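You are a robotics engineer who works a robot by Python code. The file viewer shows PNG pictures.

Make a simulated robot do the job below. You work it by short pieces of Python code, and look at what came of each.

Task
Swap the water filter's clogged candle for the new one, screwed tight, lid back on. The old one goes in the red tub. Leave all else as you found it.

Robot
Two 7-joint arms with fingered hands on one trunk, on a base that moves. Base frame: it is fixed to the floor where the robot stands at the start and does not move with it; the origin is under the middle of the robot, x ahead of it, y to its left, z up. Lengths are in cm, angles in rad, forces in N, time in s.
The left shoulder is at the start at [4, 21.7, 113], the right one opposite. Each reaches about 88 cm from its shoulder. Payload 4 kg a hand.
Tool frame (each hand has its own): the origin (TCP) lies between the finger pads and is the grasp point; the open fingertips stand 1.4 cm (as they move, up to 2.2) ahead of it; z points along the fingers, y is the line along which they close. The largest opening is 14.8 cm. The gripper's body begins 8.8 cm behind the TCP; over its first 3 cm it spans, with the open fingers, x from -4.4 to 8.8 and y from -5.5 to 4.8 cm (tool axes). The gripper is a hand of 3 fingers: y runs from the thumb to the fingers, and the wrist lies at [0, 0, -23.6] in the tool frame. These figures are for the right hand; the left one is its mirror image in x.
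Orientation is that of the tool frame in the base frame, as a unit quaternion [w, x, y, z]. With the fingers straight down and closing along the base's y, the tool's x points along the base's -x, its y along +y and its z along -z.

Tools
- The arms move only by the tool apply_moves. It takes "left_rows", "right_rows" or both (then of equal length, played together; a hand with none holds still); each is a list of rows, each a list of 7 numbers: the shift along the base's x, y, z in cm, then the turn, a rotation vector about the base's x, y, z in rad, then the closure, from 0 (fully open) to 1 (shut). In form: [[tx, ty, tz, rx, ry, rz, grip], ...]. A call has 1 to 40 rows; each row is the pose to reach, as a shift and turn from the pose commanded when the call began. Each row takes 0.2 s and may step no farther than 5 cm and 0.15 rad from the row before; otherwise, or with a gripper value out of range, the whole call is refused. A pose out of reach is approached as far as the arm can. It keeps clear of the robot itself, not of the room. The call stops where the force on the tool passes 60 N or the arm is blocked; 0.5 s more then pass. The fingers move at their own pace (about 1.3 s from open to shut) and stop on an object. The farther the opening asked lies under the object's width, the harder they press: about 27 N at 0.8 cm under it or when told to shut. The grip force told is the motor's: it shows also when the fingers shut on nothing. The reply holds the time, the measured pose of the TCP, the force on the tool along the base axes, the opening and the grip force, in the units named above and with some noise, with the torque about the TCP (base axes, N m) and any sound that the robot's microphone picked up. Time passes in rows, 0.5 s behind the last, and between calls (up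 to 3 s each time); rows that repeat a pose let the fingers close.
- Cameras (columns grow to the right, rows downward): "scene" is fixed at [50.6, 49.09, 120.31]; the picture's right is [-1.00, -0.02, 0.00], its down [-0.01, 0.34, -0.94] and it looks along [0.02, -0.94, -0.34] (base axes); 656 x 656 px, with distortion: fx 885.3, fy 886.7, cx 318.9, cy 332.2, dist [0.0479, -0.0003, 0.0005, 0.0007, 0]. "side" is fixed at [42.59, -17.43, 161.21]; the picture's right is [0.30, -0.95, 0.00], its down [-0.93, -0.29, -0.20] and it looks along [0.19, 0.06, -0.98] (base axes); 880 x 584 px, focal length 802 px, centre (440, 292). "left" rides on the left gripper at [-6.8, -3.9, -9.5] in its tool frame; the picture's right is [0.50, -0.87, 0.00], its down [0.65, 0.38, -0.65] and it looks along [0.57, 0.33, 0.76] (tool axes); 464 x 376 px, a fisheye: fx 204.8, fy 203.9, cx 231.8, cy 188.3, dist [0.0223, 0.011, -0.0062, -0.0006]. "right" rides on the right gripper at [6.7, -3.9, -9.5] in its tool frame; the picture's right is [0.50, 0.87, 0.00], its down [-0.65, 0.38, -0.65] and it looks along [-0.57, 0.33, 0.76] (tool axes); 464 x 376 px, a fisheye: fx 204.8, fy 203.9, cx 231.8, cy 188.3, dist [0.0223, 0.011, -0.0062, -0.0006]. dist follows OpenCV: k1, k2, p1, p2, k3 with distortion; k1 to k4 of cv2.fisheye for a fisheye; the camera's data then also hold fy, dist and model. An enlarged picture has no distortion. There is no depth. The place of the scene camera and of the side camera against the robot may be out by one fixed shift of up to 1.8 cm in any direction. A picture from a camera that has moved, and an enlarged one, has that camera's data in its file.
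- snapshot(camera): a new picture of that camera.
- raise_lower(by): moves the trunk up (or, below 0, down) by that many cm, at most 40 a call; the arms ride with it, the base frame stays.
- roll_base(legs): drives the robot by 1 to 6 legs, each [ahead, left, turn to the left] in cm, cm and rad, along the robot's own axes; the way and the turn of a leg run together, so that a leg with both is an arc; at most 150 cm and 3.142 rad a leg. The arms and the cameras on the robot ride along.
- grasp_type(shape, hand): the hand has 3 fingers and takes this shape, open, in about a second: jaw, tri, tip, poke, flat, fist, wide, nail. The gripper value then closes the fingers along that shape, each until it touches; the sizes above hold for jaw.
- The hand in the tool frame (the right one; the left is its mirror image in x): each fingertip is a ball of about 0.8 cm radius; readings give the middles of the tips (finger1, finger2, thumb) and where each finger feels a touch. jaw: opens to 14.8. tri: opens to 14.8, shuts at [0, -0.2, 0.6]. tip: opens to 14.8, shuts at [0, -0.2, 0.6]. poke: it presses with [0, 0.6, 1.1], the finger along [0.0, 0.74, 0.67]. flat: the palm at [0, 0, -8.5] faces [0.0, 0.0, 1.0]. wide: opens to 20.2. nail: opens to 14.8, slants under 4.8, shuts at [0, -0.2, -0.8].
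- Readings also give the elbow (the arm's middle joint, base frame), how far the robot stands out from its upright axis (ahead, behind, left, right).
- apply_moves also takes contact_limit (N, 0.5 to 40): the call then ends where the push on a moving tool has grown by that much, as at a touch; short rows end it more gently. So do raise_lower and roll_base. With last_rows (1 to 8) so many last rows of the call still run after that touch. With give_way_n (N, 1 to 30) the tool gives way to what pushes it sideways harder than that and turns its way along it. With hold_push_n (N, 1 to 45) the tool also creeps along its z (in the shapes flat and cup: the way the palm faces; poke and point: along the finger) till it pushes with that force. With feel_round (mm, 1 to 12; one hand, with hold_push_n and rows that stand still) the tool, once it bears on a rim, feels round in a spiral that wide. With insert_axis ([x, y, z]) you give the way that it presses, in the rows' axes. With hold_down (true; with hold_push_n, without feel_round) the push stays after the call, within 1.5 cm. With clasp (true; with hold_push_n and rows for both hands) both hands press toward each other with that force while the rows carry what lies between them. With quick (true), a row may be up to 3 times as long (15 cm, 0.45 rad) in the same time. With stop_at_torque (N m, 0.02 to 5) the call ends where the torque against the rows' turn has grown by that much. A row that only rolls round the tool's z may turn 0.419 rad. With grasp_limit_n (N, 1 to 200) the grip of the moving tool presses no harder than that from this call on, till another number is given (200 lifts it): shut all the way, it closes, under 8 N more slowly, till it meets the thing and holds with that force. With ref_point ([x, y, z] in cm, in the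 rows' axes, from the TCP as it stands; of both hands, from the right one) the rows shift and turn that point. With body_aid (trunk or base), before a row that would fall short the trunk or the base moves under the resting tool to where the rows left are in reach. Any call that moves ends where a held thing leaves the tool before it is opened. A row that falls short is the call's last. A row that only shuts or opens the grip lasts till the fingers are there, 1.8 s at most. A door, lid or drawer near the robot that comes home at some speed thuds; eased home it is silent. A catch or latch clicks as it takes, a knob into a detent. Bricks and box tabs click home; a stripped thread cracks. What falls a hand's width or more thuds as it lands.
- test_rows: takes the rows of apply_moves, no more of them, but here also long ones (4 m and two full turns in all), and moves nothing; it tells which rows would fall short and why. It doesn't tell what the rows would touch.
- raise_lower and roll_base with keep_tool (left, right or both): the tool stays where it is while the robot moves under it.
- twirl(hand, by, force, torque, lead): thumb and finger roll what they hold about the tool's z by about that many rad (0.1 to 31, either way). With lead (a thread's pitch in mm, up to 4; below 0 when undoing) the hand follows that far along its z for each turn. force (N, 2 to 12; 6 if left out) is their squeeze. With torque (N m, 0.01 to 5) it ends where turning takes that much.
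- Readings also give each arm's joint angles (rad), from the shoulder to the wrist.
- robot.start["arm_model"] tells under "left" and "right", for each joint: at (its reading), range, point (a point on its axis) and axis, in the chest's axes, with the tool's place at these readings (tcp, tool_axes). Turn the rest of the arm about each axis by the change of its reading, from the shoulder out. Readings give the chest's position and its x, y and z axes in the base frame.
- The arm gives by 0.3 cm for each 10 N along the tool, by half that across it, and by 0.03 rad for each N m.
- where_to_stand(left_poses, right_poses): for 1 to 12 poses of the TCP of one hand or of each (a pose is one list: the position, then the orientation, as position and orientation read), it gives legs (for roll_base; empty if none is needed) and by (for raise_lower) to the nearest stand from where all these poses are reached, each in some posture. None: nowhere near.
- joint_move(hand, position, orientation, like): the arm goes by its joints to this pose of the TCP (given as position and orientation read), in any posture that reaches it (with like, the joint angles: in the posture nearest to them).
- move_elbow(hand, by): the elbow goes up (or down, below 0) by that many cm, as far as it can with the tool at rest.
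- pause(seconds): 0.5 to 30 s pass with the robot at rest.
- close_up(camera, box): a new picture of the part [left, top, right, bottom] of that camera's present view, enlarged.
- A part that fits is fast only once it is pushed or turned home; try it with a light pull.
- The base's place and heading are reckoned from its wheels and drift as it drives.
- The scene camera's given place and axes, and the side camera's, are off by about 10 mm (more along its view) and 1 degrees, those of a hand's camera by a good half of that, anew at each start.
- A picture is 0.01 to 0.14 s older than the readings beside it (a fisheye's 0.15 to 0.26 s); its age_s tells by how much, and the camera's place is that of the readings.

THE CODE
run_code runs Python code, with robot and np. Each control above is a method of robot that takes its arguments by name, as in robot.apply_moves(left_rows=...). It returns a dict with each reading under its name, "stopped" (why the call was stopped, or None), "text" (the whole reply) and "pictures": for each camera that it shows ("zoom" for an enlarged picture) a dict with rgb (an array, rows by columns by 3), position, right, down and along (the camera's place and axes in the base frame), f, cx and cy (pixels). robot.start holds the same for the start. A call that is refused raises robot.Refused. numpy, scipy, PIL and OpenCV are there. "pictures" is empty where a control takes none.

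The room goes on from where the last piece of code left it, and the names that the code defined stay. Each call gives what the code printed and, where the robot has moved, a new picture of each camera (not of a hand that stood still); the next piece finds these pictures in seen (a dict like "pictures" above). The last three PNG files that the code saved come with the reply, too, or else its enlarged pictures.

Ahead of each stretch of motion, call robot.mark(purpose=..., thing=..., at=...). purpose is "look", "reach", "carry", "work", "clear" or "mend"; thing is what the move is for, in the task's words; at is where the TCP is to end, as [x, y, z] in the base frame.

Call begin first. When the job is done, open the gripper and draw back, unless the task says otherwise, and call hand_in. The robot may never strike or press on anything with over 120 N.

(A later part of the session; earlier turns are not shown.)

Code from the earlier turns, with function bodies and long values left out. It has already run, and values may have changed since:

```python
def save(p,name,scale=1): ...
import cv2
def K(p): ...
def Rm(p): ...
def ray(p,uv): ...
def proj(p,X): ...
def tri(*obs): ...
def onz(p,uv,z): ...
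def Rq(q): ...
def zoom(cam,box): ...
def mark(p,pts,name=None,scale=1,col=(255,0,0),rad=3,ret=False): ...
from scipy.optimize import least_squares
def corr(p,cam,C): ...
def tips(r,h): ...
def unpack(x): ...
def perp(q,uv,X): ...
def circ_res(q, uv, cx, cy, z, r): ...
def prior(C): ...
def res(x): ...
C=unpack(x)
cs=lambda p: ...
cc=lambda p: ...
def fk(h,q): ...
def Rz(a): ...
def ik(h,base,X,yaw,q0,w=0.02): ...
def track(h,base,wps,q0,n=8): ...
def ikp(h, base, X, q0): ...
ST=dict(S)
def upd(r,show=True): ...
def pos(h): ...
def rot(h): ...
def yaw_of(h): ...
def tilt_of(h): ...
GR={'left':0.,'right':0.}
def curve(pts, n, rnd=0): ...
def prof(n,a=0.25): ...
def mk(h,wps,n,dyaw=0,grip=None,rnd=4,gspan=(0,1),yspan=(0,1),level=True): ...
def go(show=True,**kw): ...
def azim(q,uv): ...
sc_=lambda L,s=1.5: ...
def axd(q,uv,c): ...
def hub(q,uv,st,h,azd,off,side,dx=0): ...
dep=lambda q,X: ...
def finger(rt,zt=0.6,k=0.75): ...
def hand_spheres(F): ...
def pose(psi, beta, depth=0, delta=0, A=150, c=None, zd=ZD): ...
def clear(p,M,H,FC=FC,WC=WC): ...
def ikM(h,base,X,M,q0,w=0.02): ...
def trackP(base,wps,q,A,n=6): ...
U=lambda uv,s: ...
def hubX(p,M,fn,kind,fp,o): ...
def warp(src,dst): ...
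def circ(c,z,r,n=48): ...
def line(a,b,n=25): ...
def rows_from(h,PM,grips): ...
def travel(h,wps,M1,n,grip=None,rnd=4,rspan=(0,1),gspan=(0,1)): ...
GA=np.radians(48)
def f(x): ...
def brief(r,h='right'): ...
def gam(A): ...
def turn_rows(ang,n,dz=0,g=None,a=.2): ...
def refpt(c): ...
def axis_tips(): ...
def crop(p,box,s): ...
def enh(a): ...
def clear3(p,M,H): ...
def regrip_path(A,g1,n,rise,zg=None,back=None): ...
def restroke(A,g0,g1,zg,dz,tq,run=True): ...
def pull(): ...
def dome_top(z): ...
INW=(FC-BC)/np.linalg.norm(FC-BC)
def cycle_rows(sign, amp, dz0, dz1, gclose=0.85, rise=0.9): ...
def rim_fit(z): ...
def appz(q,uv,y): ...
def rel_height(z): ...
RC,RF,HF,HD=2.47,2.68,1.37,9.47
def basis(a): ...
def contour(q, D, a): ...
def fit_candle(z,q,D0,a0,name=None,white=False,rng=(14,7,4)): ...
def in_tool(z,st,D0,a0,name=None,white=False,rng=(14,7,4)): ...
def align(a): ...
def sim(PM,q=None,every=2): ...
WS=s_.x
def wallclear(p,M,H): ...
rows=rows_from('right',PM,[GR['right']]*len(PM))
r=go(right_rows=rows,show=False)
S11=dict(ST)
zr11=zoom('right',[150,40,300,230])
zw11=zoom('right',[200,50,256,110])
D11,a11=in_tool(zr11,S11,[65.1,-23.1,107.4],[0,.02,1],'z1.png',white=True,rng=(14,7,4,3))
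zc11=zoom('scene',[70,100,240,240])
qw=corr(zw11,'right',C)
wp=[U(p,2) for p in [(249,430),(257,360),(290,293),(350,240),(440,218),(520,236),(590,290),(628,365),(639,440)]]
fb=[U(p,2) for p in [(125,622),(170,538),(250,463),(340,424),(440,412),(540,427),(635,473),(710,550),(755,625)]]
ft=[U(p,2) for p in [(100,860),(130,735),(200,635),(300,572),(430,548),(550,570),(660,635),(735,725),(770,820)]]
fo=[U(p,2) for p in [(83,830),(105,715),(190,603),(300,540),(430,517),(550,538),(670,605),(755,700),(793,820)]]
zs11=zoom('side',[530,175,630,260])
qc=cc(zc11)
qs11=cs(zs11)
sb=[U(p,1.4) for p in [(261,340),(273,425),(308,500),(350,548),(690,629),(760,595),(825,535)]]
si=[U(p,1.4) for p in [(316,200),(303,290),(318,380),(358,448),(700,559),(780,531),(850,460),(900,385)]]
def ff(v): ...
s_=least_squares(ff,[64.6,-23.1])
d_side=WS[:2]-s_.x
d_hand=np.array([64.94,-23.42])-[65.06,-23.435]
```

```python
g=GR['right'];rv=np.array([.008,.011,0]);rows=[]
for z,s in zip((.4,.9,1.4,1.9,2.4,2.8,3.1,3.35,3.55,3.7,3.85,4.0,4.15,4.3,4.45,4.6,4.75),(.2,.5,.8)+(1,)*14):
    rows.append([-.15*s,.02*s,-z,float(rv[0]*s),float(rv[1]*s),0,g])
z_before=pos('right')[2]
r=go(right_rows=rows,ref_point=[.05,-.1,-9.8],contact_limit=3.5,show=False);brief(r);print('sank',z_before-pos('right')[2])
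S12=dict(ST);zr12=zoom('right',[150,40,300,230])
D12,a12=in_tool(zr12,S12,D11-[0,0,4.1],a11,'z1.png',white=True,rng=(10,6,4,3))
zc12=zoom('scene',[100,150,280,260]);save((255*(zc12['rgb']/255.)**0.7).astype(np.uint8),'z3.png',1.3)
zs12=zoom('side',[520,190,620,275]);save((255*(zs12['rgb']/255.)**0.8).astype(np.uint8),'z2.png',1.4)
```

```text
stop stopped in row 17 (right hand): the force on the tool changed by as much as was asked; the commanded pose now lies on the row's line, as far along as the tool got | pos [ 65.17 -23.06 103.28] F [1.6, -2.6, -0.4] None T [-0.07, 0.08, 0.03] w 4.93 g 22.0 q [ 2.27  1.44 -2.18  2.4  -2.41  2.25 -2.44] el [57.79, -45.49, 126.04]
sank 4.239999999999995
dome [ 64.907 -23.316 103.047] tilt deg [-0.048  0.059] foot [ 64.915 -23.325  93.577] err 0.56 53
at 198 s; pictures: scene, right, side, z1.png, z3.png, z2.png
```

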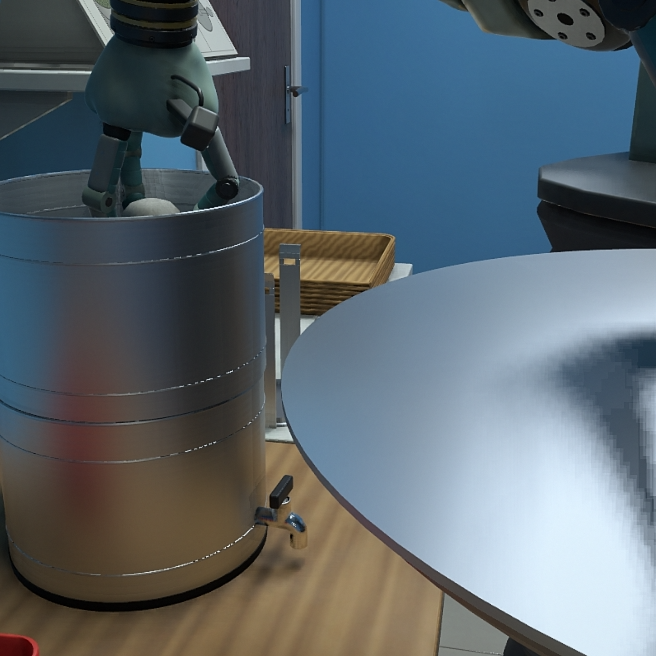

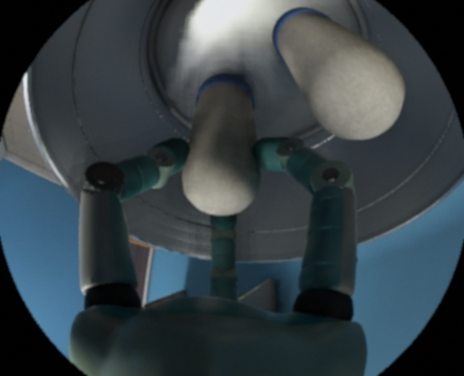

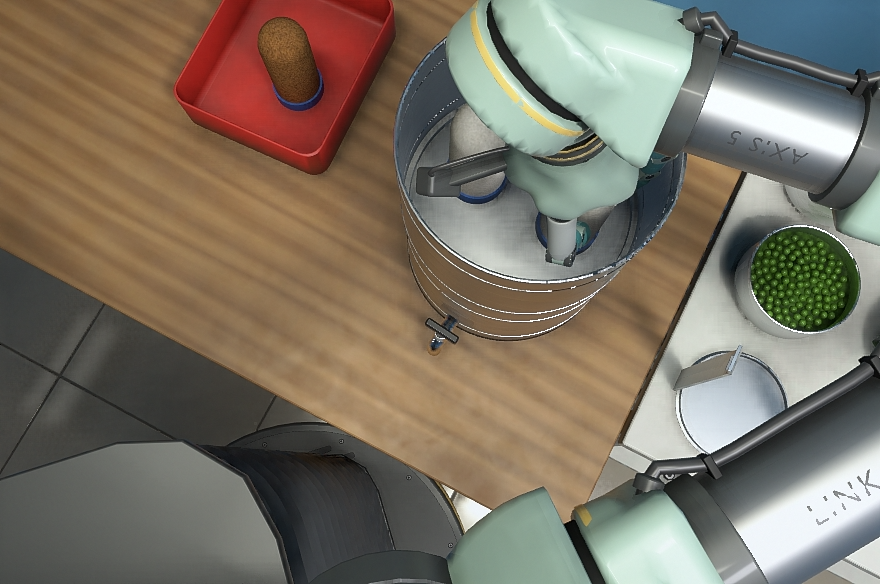

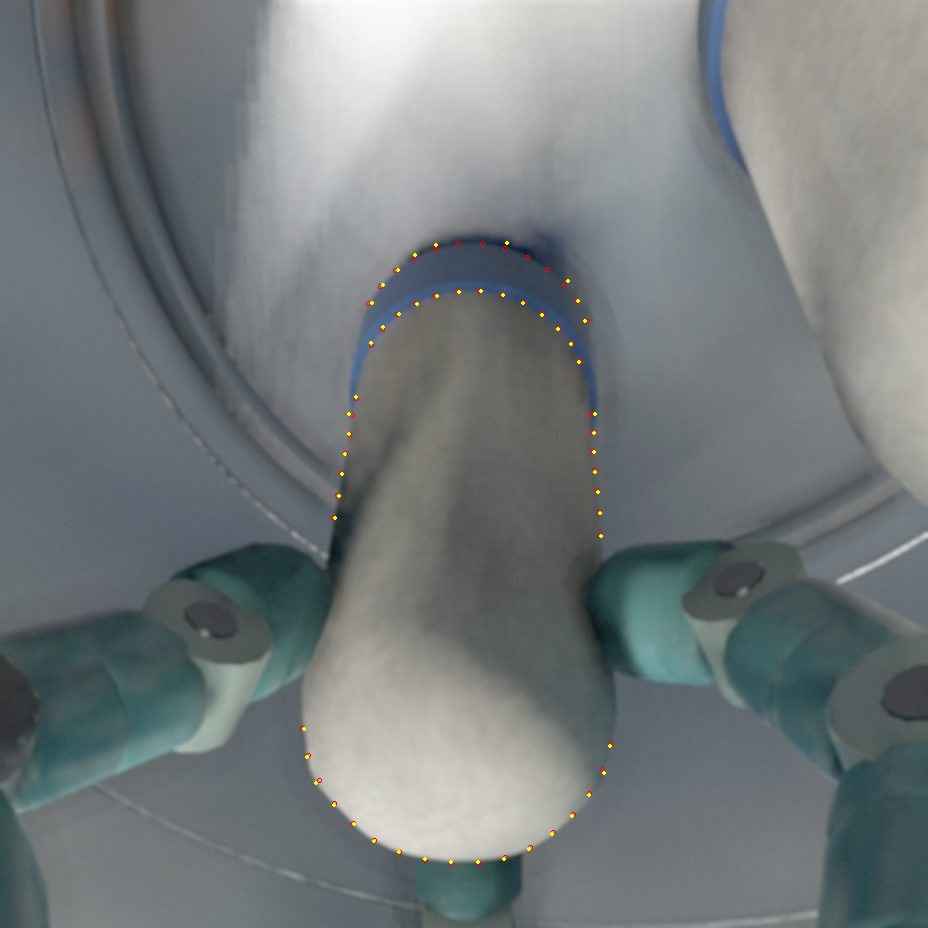

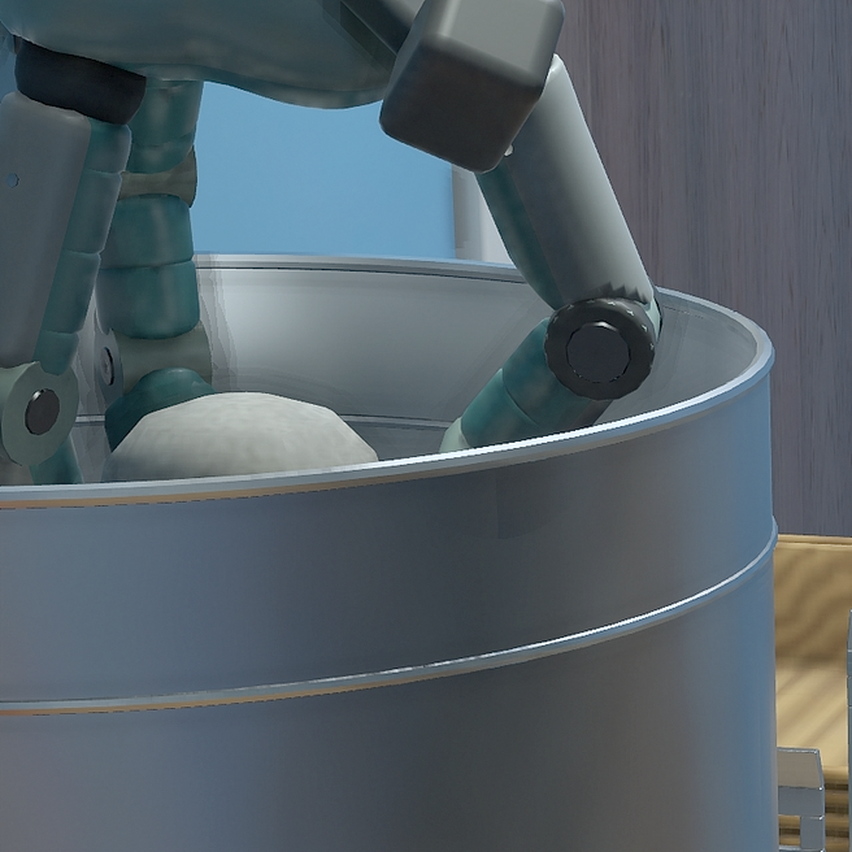

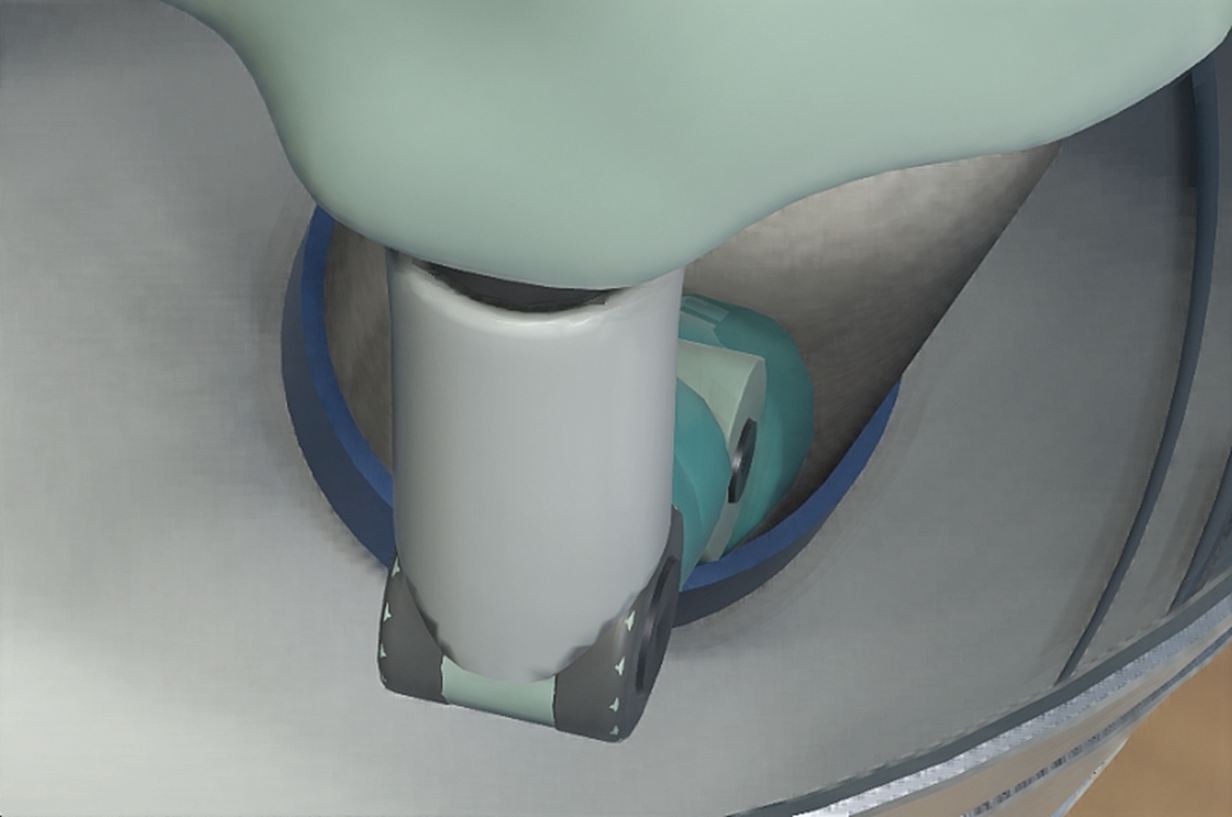

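```python
def top_white(z):
    q=cc(z);a=cv2.GaussianBlur(z['rgb'].astype(np.float32),(0,0),.8);k=z['f']/72.;c=proj(q,[[64.6,-23.05,104.95]])[0];out=[]
    for u in range(int(c[0]-.5*k),int(c[0]+.6*k),2):
        v0=int(c[1]-.75*k);col=a[v0:int(c[1]+.7*k),u];w=np.diff(np.log(col[:,0]/col[:,2]))
        out.append(appz(q,(u,v0+np.argmax(w)+.5),-23.05))
    return np.round(np.median(out),2)
_dt=dome_top
def rel_white(z):
    global dome_top
    dome_top=top_white
    try: return rel_height(z)
    finally: dome_top=_dt
print('before',rel_white(zc12))
ZD=103.0;ax=axis_tips();print(ax,pos('right'))
robot.mark(purpose='work',thing='the new candle',at=[65.2,-23.0,103.1])
rows=turn_rows(-GA-gam(150),14,0);
for i,row in enumerate(rows): row[2]=float(-0.15*min(1,(i+1)/2)-0.05*i/13)
r=go(right_rows=rows+[rows[-1]]*2,ref_point=refpt(ax),stop_at_torque=0.35,show=False);brief(r);print('gamma',np.degrees(gam(150)),axis_tips(),ST['right_fingertips'])
zc13=zoom('scene',[100,150,280,260]);print('after',rel_white(zc13));save((255*(zc13['rgb']/255.)**0.7).astype(np.uint8),'z3.png',1.3)
zs13=zoom('side',[430,85,640,265]);save(zs13,'z2.png',1.4)
```

```text
before [105.35 106.7  106.8   -1.38]
[ 65.019 -23.097   2.966] [ 65.17 -23.06 103.28]
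stop None | pos [ 65.   -23.25 103.17] F [-2.1, -0.2, 2.5] [-2.45, -0.54, 1.5] T [0.1, 0.01, 0.05] w 4.93 g 22.0 q [ 2.01  1.47 -1.93  2.07 -2.12  2.27 -1.07] el [57.93, -45.57, 124.68]
gamma -48.09726082832882 [ 64.99  -23.092   2.959] [[2.65, 1.34, 0.53], [-2.55, 1.26, 0.48], [0.01, -3.2, 0.46]]
after [105.31 106.7  106.73  -1.4 ]
at 201 s; pictures: scene, right, side, z3.png, z2.png
```

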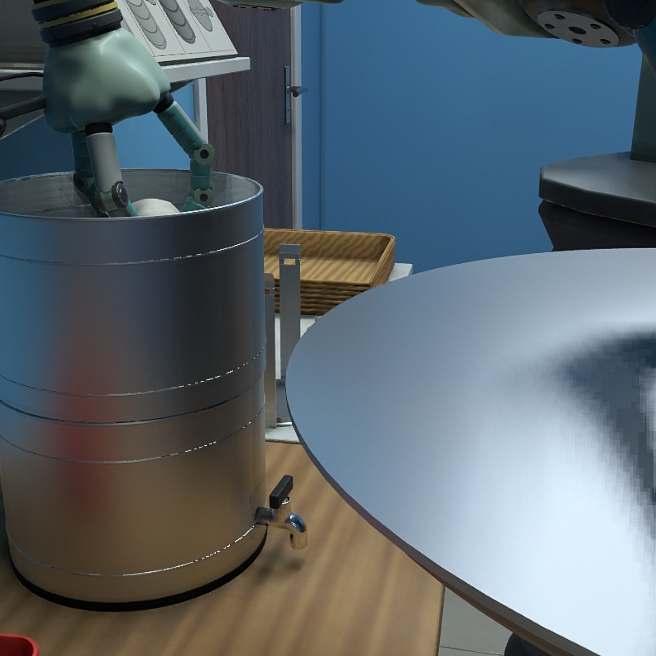

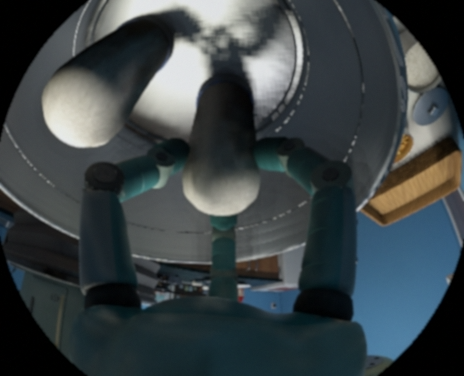

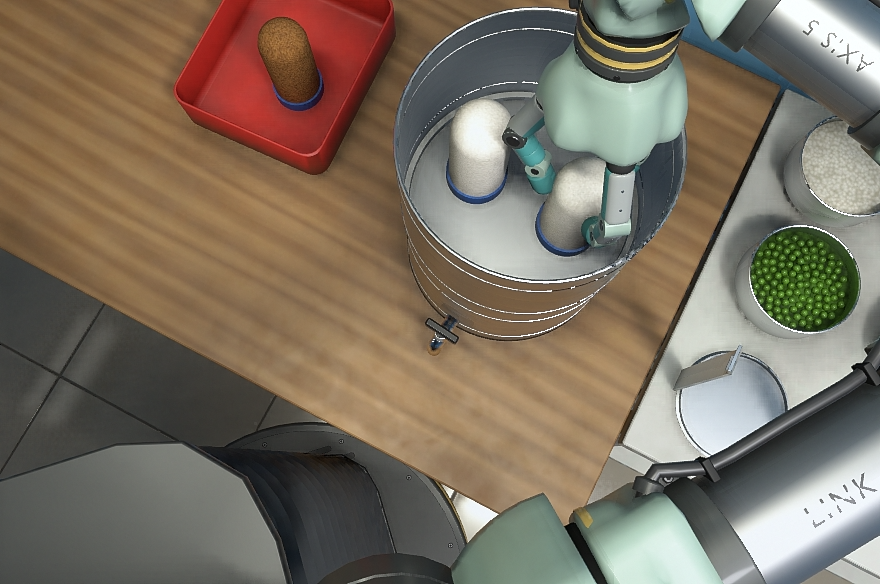

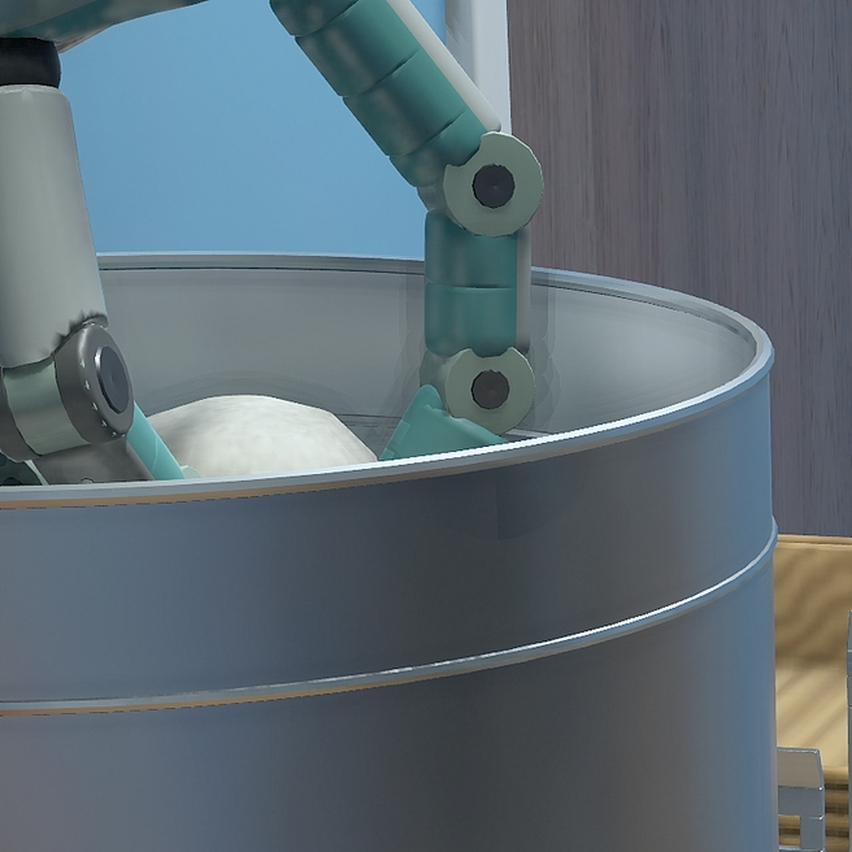

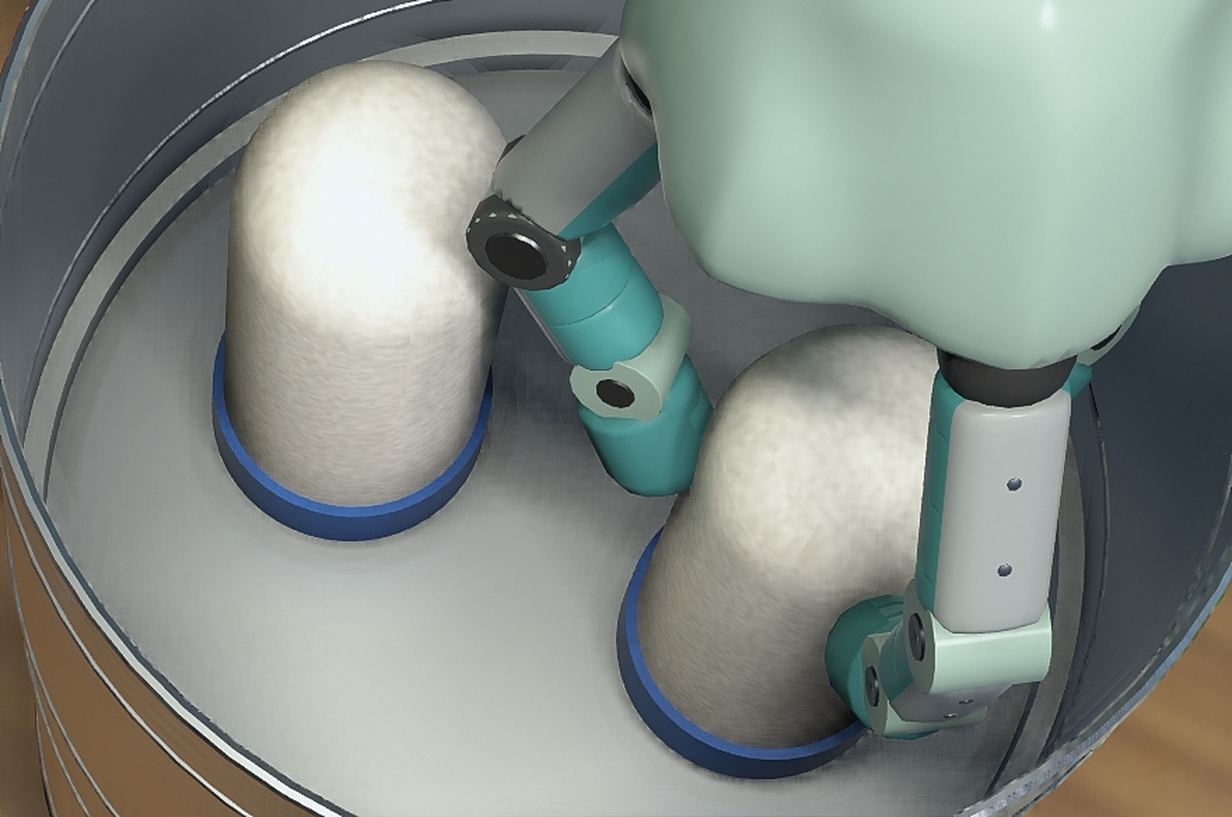

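```python
def cw_cycle(shift=(0,0),dz0=.06,dz1=-.047):
    rows=cycle_rows(-1,2*GA,dz0,dz1)
    for i,row in enumerate(rows):
        s=min(1,i/5);row[0]+=float(shift[0]*s);row[1]+=float(shift[1]*s)
    return rows
REFM=[-.07,-.11,0.];ncw=1
for i in range(3):
    rows=cw_cycle((.1,.24) if i==0 else (0,0));ZD-=.047
    r=go(right_rows=rows,ref_point=REFM,grasp_limit_n=22,show=False);ncw+=1;brief(r)
    h=rel_white(zoom('scene',[100,150,280,260]));print('stroke',ncw,'height',h,'gamma',np.degrees(gam(150)),axis_tips())
    if r['stopped'] or abs(r['right_torque'][2])>.2: break
zs13=zoom('side',[430,85,640,265]);save(zs13,'z2.png',1.2)
```

```text
stop None | pos [ 65.16 -22.95 102.87] F [-0.6, -1.5, 0.4] None T [0.02, -0.11, 0.05] w 4.35 g 22.2 q [ 1.97  1.46 -1.89  2.07 -2.12  2.26 -1.06] el [58.02, -45.34, 124.64]
stroke 2 height [105.26 106.7  106.71  -1.44] gamma -47.97844103208606 [ 65.103 -23.059   2.884]
stop None | pos [ 65.17 -22.95 102.82] F [-2.2, 0.3, -0.4] None T [0.1, -0.11, 0.07] w 4.26 g 21.8 q [ 1.95  1.46 -1.88  2.07 -2.12  2.25 -1.05] el [57.85, -45.66, 124.39]
stroke 3 height [105.22 106.7  106.74  -1.49] gamma -48.34377053457597 [ 65.113 -23.062   2.882]
stop None | pos [ 65.21 -22.91 102.89] F [1.3, 1.0, 1.5] None T [0.09, -0.17, 0.07] w 4.19 g 22.2 q [ 1.99  1.46 -1.92  2.07 -2.12  2.26 -1.06] el [57.77, -45.54, 124.58]
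stroke 4 height [105.18 106.7  106.52  -1.47] gamma -48.20456425988331 [ 65.031 -23.1     2.931]
at 226 s; pictures: scene, right, side, z2.png
```

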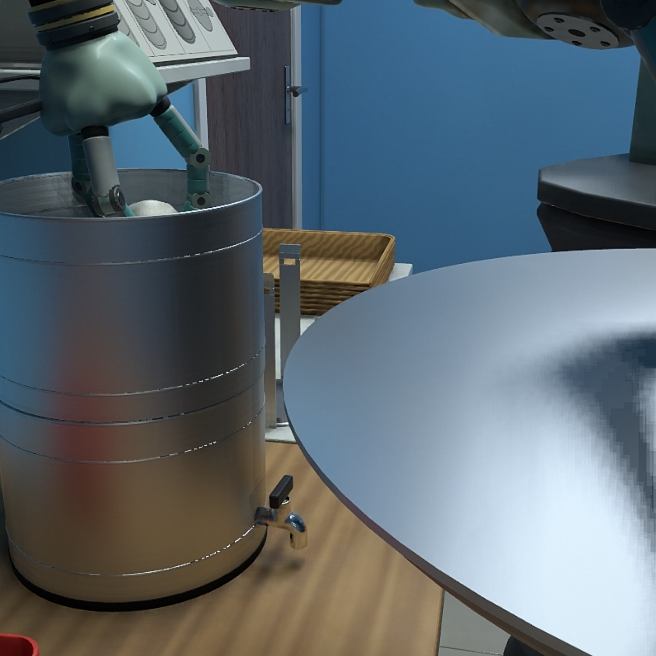

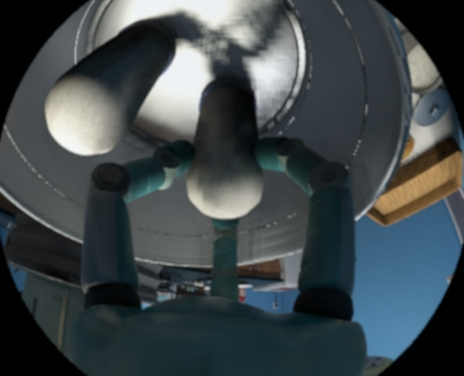

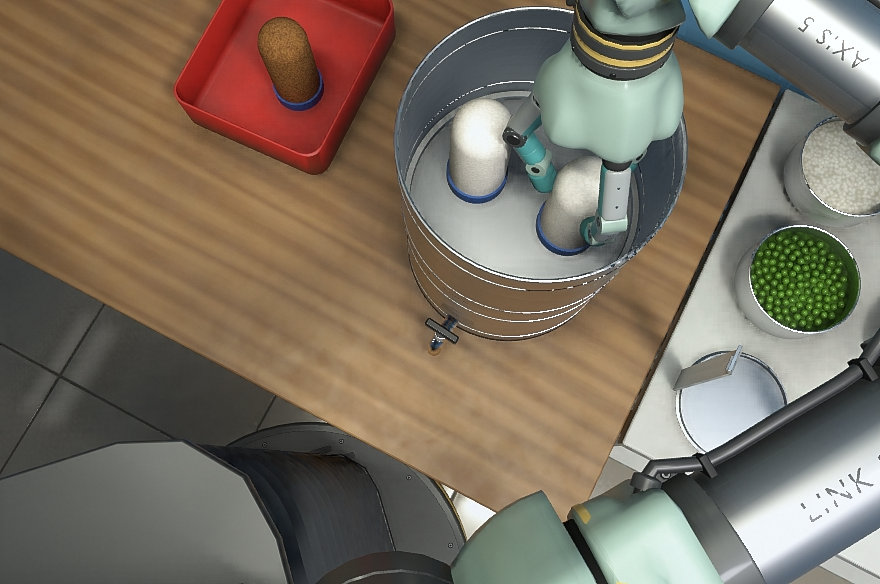

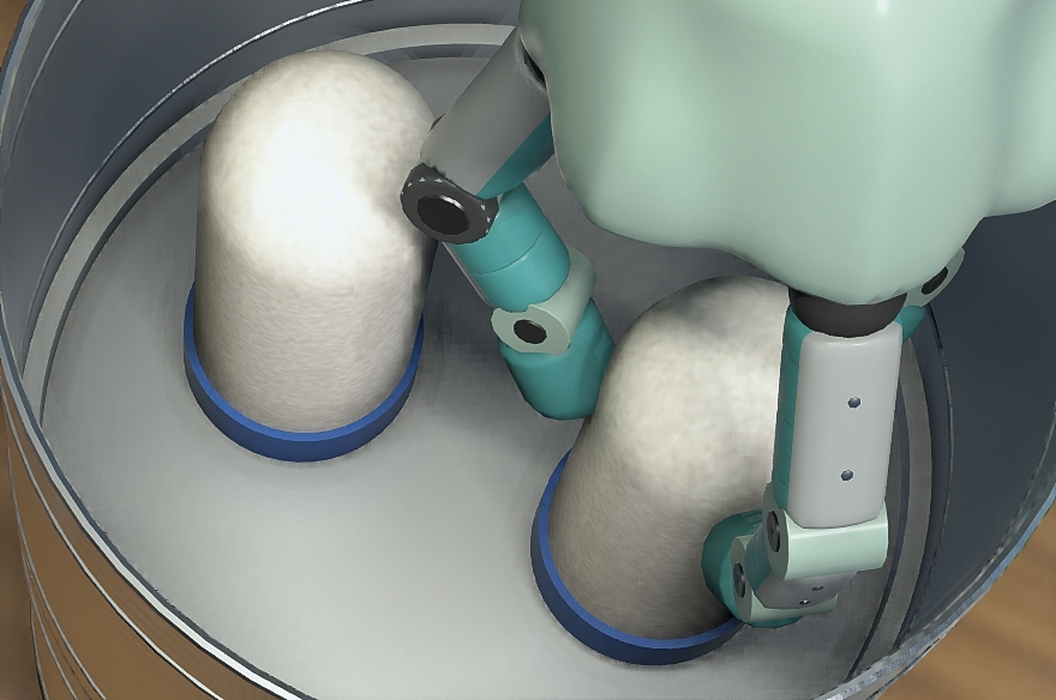

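```python
for i in range(9):
    rows=cw_cycle();ZD-=.047
    r=go(right_rows=rows,ref_point=REFM,show=False);ncw+=1;brief(r)
    h=rel_white(zoom('scene',[100,150,280,260]));print('stroke',ncw,'height',h,'gamma',np.degrees(gam(150)),axis_tips())
    if r['stopped'] or abs(r['right_torque'][2])>.16 or np.linalg.norm(r['right_ft_force'])>7 or h[0]<104.76: break
zs13=zoom('side',[430,85,640,265]);save(zs13,'z2.png',1.2)
```

```text
stop None | pos [ 65.24 -23.01 102.77] F [1.2, 2.1, -0.1] None T [0.05, -0.11, 0.03] w 4.47 g 22.1 q [ 1.93  1.47 -1.87  2.07 -2.12  2.24 -1.05] el [57.76, -45.48, 124.74]
stroke 5 height [105.13 106.7  106.75  -1.58] gamma -48.322194341395466 [ 65.289 -23.145   2.912]
stop None | pos [ 65.24 -22.99 102.74] F [1.1, 1.1, 1.4] None T [-0.01, -0.19, 0.05] w 4.54 g 22.3 q [ 1.93  1.46 -1.86  2.07 -2.12  2.26 -1.06] el [57.59, -45.64, 124.36]
stroke 6 height [105.09 106.7  106.73  -1.62] gamma -47.86557054173725 [ 65.279 -23.208   2.995]
stop None | pos [ 65.33 -22.93 102.88] F [1.3, 0.8, 0.1] None T [0.0, -0.16, 0.05] w 4.54 g 21.9 q [ 1.92  1.47 -1.86  2.07 -2.12  2.24 -1.05] el [57.57, -45.51, 124.93]
stroke 7 height [105.05 106.7  106.73  -1.66] gamma -47.984595201116974 [ 65.222 -23.123   2.891]
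stop None | pos [ 65.36 -22.92 102.92] F [1.8, 1.7, 1.7] None T [0.12, -0.18, 0.05] w 4.33 g 21.8 q [ 1.97  1.46 -1.9   2.07 -2.12  2.25 -1.06] el [57.52, -45.3, 124.42]
stroke 8 height [105.   106.7  106.73  -1.71] gamma -48.240192954363316 [ 65.245 -23.121   2.897]
stop None | pos [ 65.22 -22.98 102.71] F [-0.3, 2.8, 0.1] None T [0.07, -0.17, 0.04] w 4.44 g 22.2 q [ 1.98  1.46 -1.92  2.06 -2.11  2.24 -1.06] el [57.52, -45.3, 124.42]
stroke 9 height [104.96 106.7  106.73  -1.75] gamma -47.95354099483002 [ 65.126 -23.107   2.919]
stop None | pos [ 65.23 -22.98 102.71] F [2.5, 0.2, 0.4] None T [0.1, -0.1, 0.03] w 4.42 g 21.9 q [ 1.91  1.47 -1.85  2.07 -2.13  2.25 -1.05] el [57.52, -45.3, 124.42]
stroke 10 height [104.9  106.7  106.73  -1.81] gamma -47.984595201116974 [ 65.157 -23.101   2.911]
stop None | pos [ 65.29 -23.17 102.65] F [0.3, 0.3, -0.7] None T [0.04, -0.21, 0.03] w 4.54 g 22.0 q [ 1.95  1.46 -1.9   2.07 -2.11  2.23 -1.05] el [57.78, -45.67, 124.64]
stroke 11 height [104.87 106.7  106.73  -1.84] gamma -47.84376251432533 [ 65.265 -23.323   2.941]
stop None | pos [ 65.44 -22.96 102.63] F [2.4, 1.8, 1.1] None T [0.06, -0.18, 0.04] w 4.47 g 21.4 q [ 1.94  1.46 -1.89  2.07 -2.11  2.23 -1.04] el [57.68, -45.59, 124.68]
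stroke 12 height [104.83 106.7  106.73  -1.88] gamma -48.212218778291444 [ 65.348 -23.167   2.968]
stop None | pos [ 65.32 -23.06 102.51] F [1.2, 0.1, 2.5] None T [0.0, -0.13, 0.05] w 4.48 g 21.6 q [ 1.99  1.46 -1.93  2.07 -2.11  2.23 -1.05] el [57.74, -45.6, 124.41]
stroke 13 height [104.79 106.7  106.73  -1.92] gamma -48.10218973189801 [ 65.223 -23.22    2.922]
at 297 s; pictures: scene, right, side, z2.png
```

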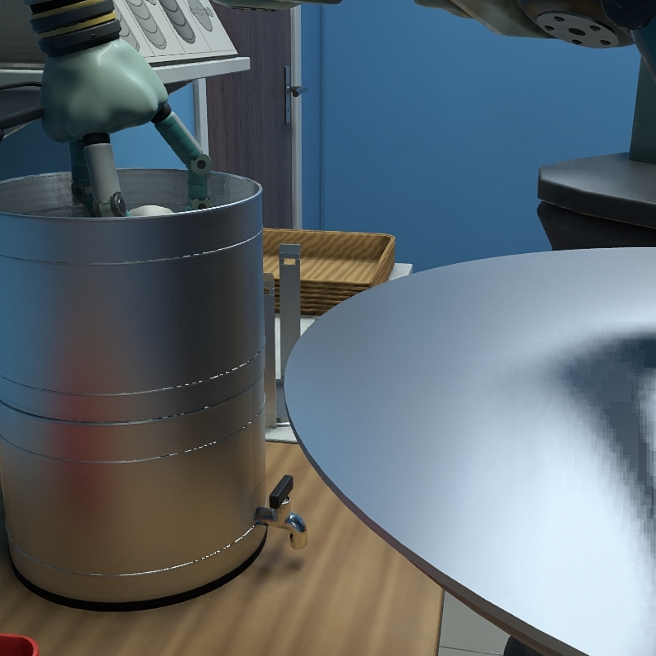

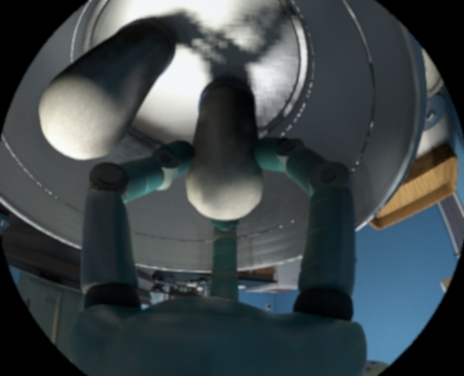

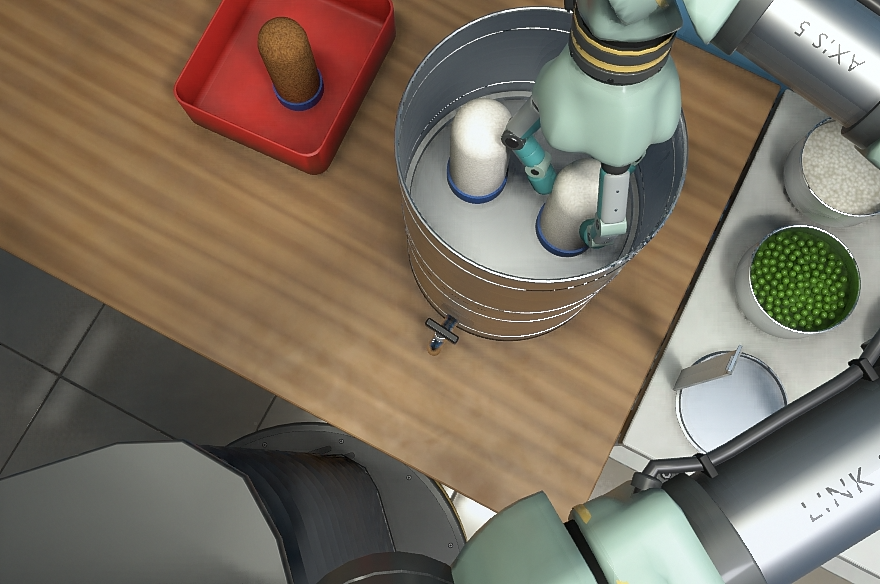

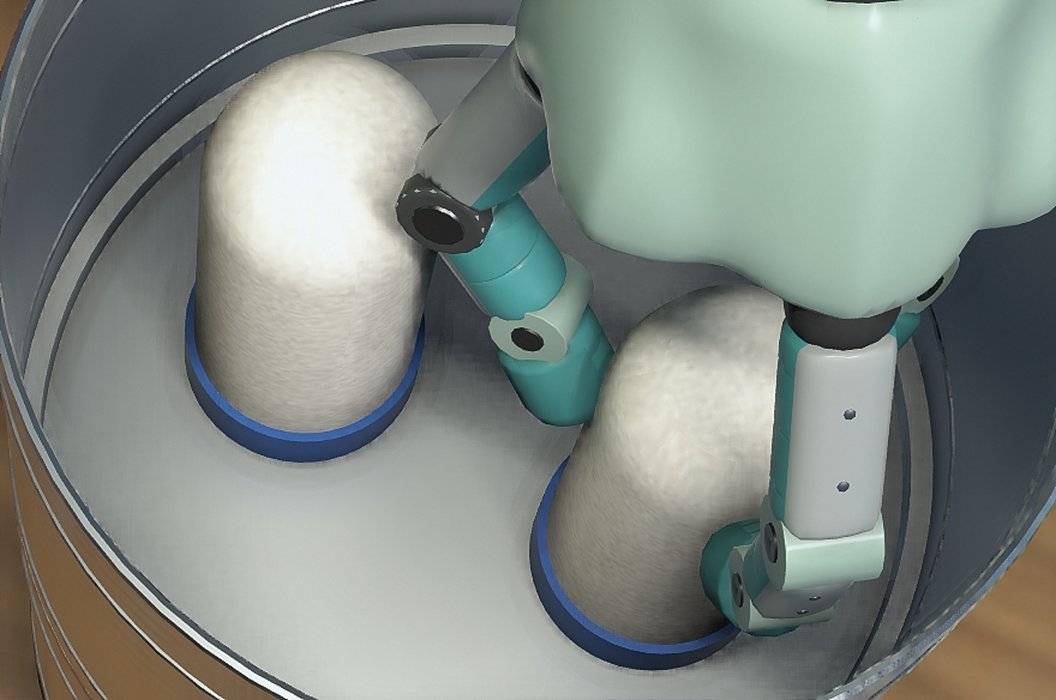

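```python
def back_rows(amp,dz0=.05,gclose=.85):
    rows=[[0,0,0,0,0,0,.605]];n=max(5,int(np.ceil(amp/.13)))
    for s in prof(n,.13):
        b=np.sin(np.pi*s);rows.append([float(.12*b*INW[0]),float(.12*b*INW[1]),float(dz0*s+.9*b),0,0,float(amp*s),.605])
    rows.append(rows[-1][:6]+[gclose]);return rows
def ref_now():
    g_=gam(150)+GA;return [float(v) for v in Rz(g_)@np.array(REFM)]
robot.mark(purpose='work',thing='the new candle',at=[65.2,-23.0,102.4])
for i in range(4):
    r=go(right_rows=back_rows(2*GA),ref_point=ref_now(),grasp_limit_n=25,show=False)
    if r['stopped']: brief(r);break
    r=go(right_rows=turn_rows(-2*GA,15,-.095),ref_point=ref_now(),stop_at_torque=0.22,show=False);ncw+=1;ZD-=.045;brief(r)
    h=rel_white(zoom('scene',[100,150,280,260]));print('stroke',ncw,'height',h,'gamma',np.degrees(gam(150)),axis_tips())
    if r['stopped'] or abs(r['right_torque'][2])>.13: break
zs14=zoom('side',[430,85,640,265]);save(zs14,'z2.png',1.2)
```

```text
stop None | pos [ 65.24 -22.94 102.47] F [1.4, 0.8, -0.2] None T [0.05, -0.15, 0.02] w 4.2 g 25.2 q [ 2.    1.47 -1.94  2.08 -2.11  2.22 -1.04] el [57.48, -45.68, 124.62]
stroke 14 height [104.72 106.7  106.73  -1.99] gamma -48.005873403799086 [ 65.137 -23.161   2.895]
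stop stopped in row 15 (right hand): the torque grew by the amount asked; the commanded pose is now the measured one | pos [ 65.15 -22.96 102.52] F [-3.0, 0.5, 0.9] None T [0.08, -0.14, 0.18] w 4.28 g 24.6 q [ 2.01  1.46 -1.96  2.08 -2.11  2.22 -1.08] el [57.44, -45.33, 124.7]
stroke 15 height [104.68 106.7  106.78  -2.04] gamma -45.7941796434233 [ 65.159 -23.135   2.85 ]
at 314 s; pictures: scene, side, z2.png
```

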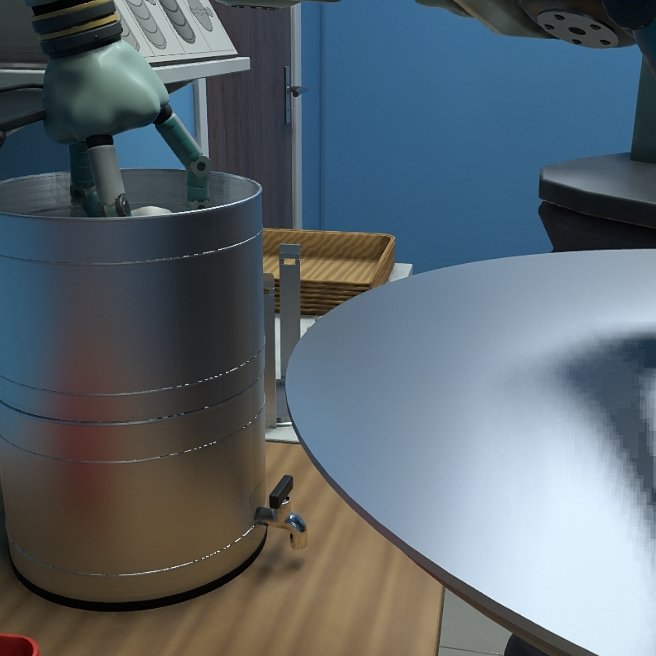

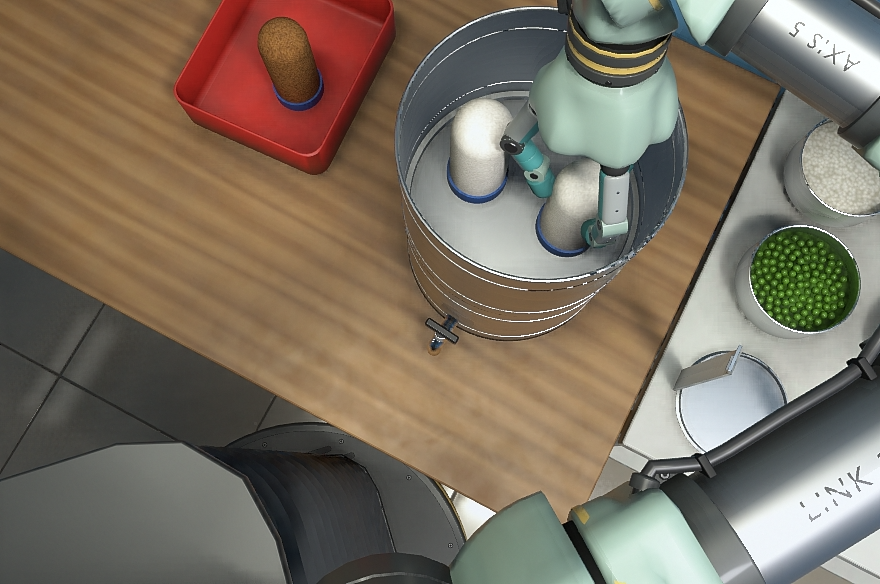

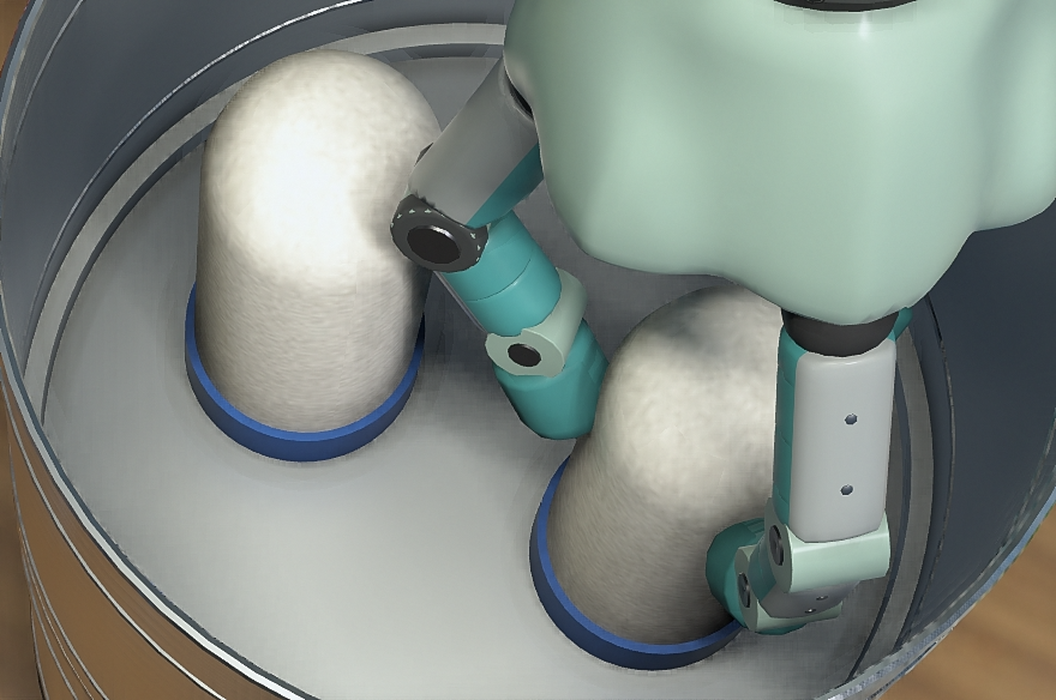

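```python
r=go(right_rows=back_rows(np.radians(80)),ref_point=ref_now(),grasp_limit_n=27,show=False);brief(r);g_a=gam(150);print('gamma',np.degrees(g_a),ST['right_fingertips'])
za_=zoom('right',[150,40,300,230]);zsa=zoom('side',[385,0,700,295])
g=GR['right']
rows=[[0,0,-.003*k,0,0,-.05*k,g] for k in range(1,26)]
r=go(right_rows=rows,ref_point=ref_now(),stop_at_torque=0.5,show=False);brief(r);print('turned',np.degrees(g_a-gam(150)),ST['right_fingertips'])
print(rel_white(zoom('scene',[100,150,280,260])))
zb_=zoom('right',[150,40,300,230]);zsb=zoom('side',[385,0,700,295])
save(np.hstack([enh(za_['rgb']),enh(zb_['rgb'])]),'z1.png',1.5);save(np.vstack([zsa['rgb'],zsb['rgb']]),'z2.png')
```

```text
stop None | pos [ 65.01 -23.16 102.33] F [-0.2, 0.0, -0.2] None T [0.14, -0.03, 0.16] w 4.38 g 27.1 q [ 2.12  1.43 -2.07  2.36 -2.39  2.26 -2.23] el [58.31, -44.52, 125.79]
gamma 34.636826029001625 [[2.69, 1.48, 0.64], [-2.52, 1.51, 0.59], [-0.03, -2.76, 0.55]]
stop stopped in row 9 (right hand): the torque grew by the amount asked; the commanded pose is now the measured one | pos [ 64.81 -22.91 102.42] F [-2.5, 0.6, 0.5] None T [0.26, 0.02, 0.49] w 4.41 g 26.7 q [ 2.09  1.4  -2.06  2.28 -2.31  2.25 -1.92] el [58.76, -44.28, 125.76]
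turned 20.167471206800855 [[2.78, 1.34, 0.64], [-2.51, 1.59, 0.5], [-0.03, -2.76, 0.55]]
[104.64 106.74 106.84  -2.13]
at 321 s; pictures: scene, right, side, z1.png, z2.png
```

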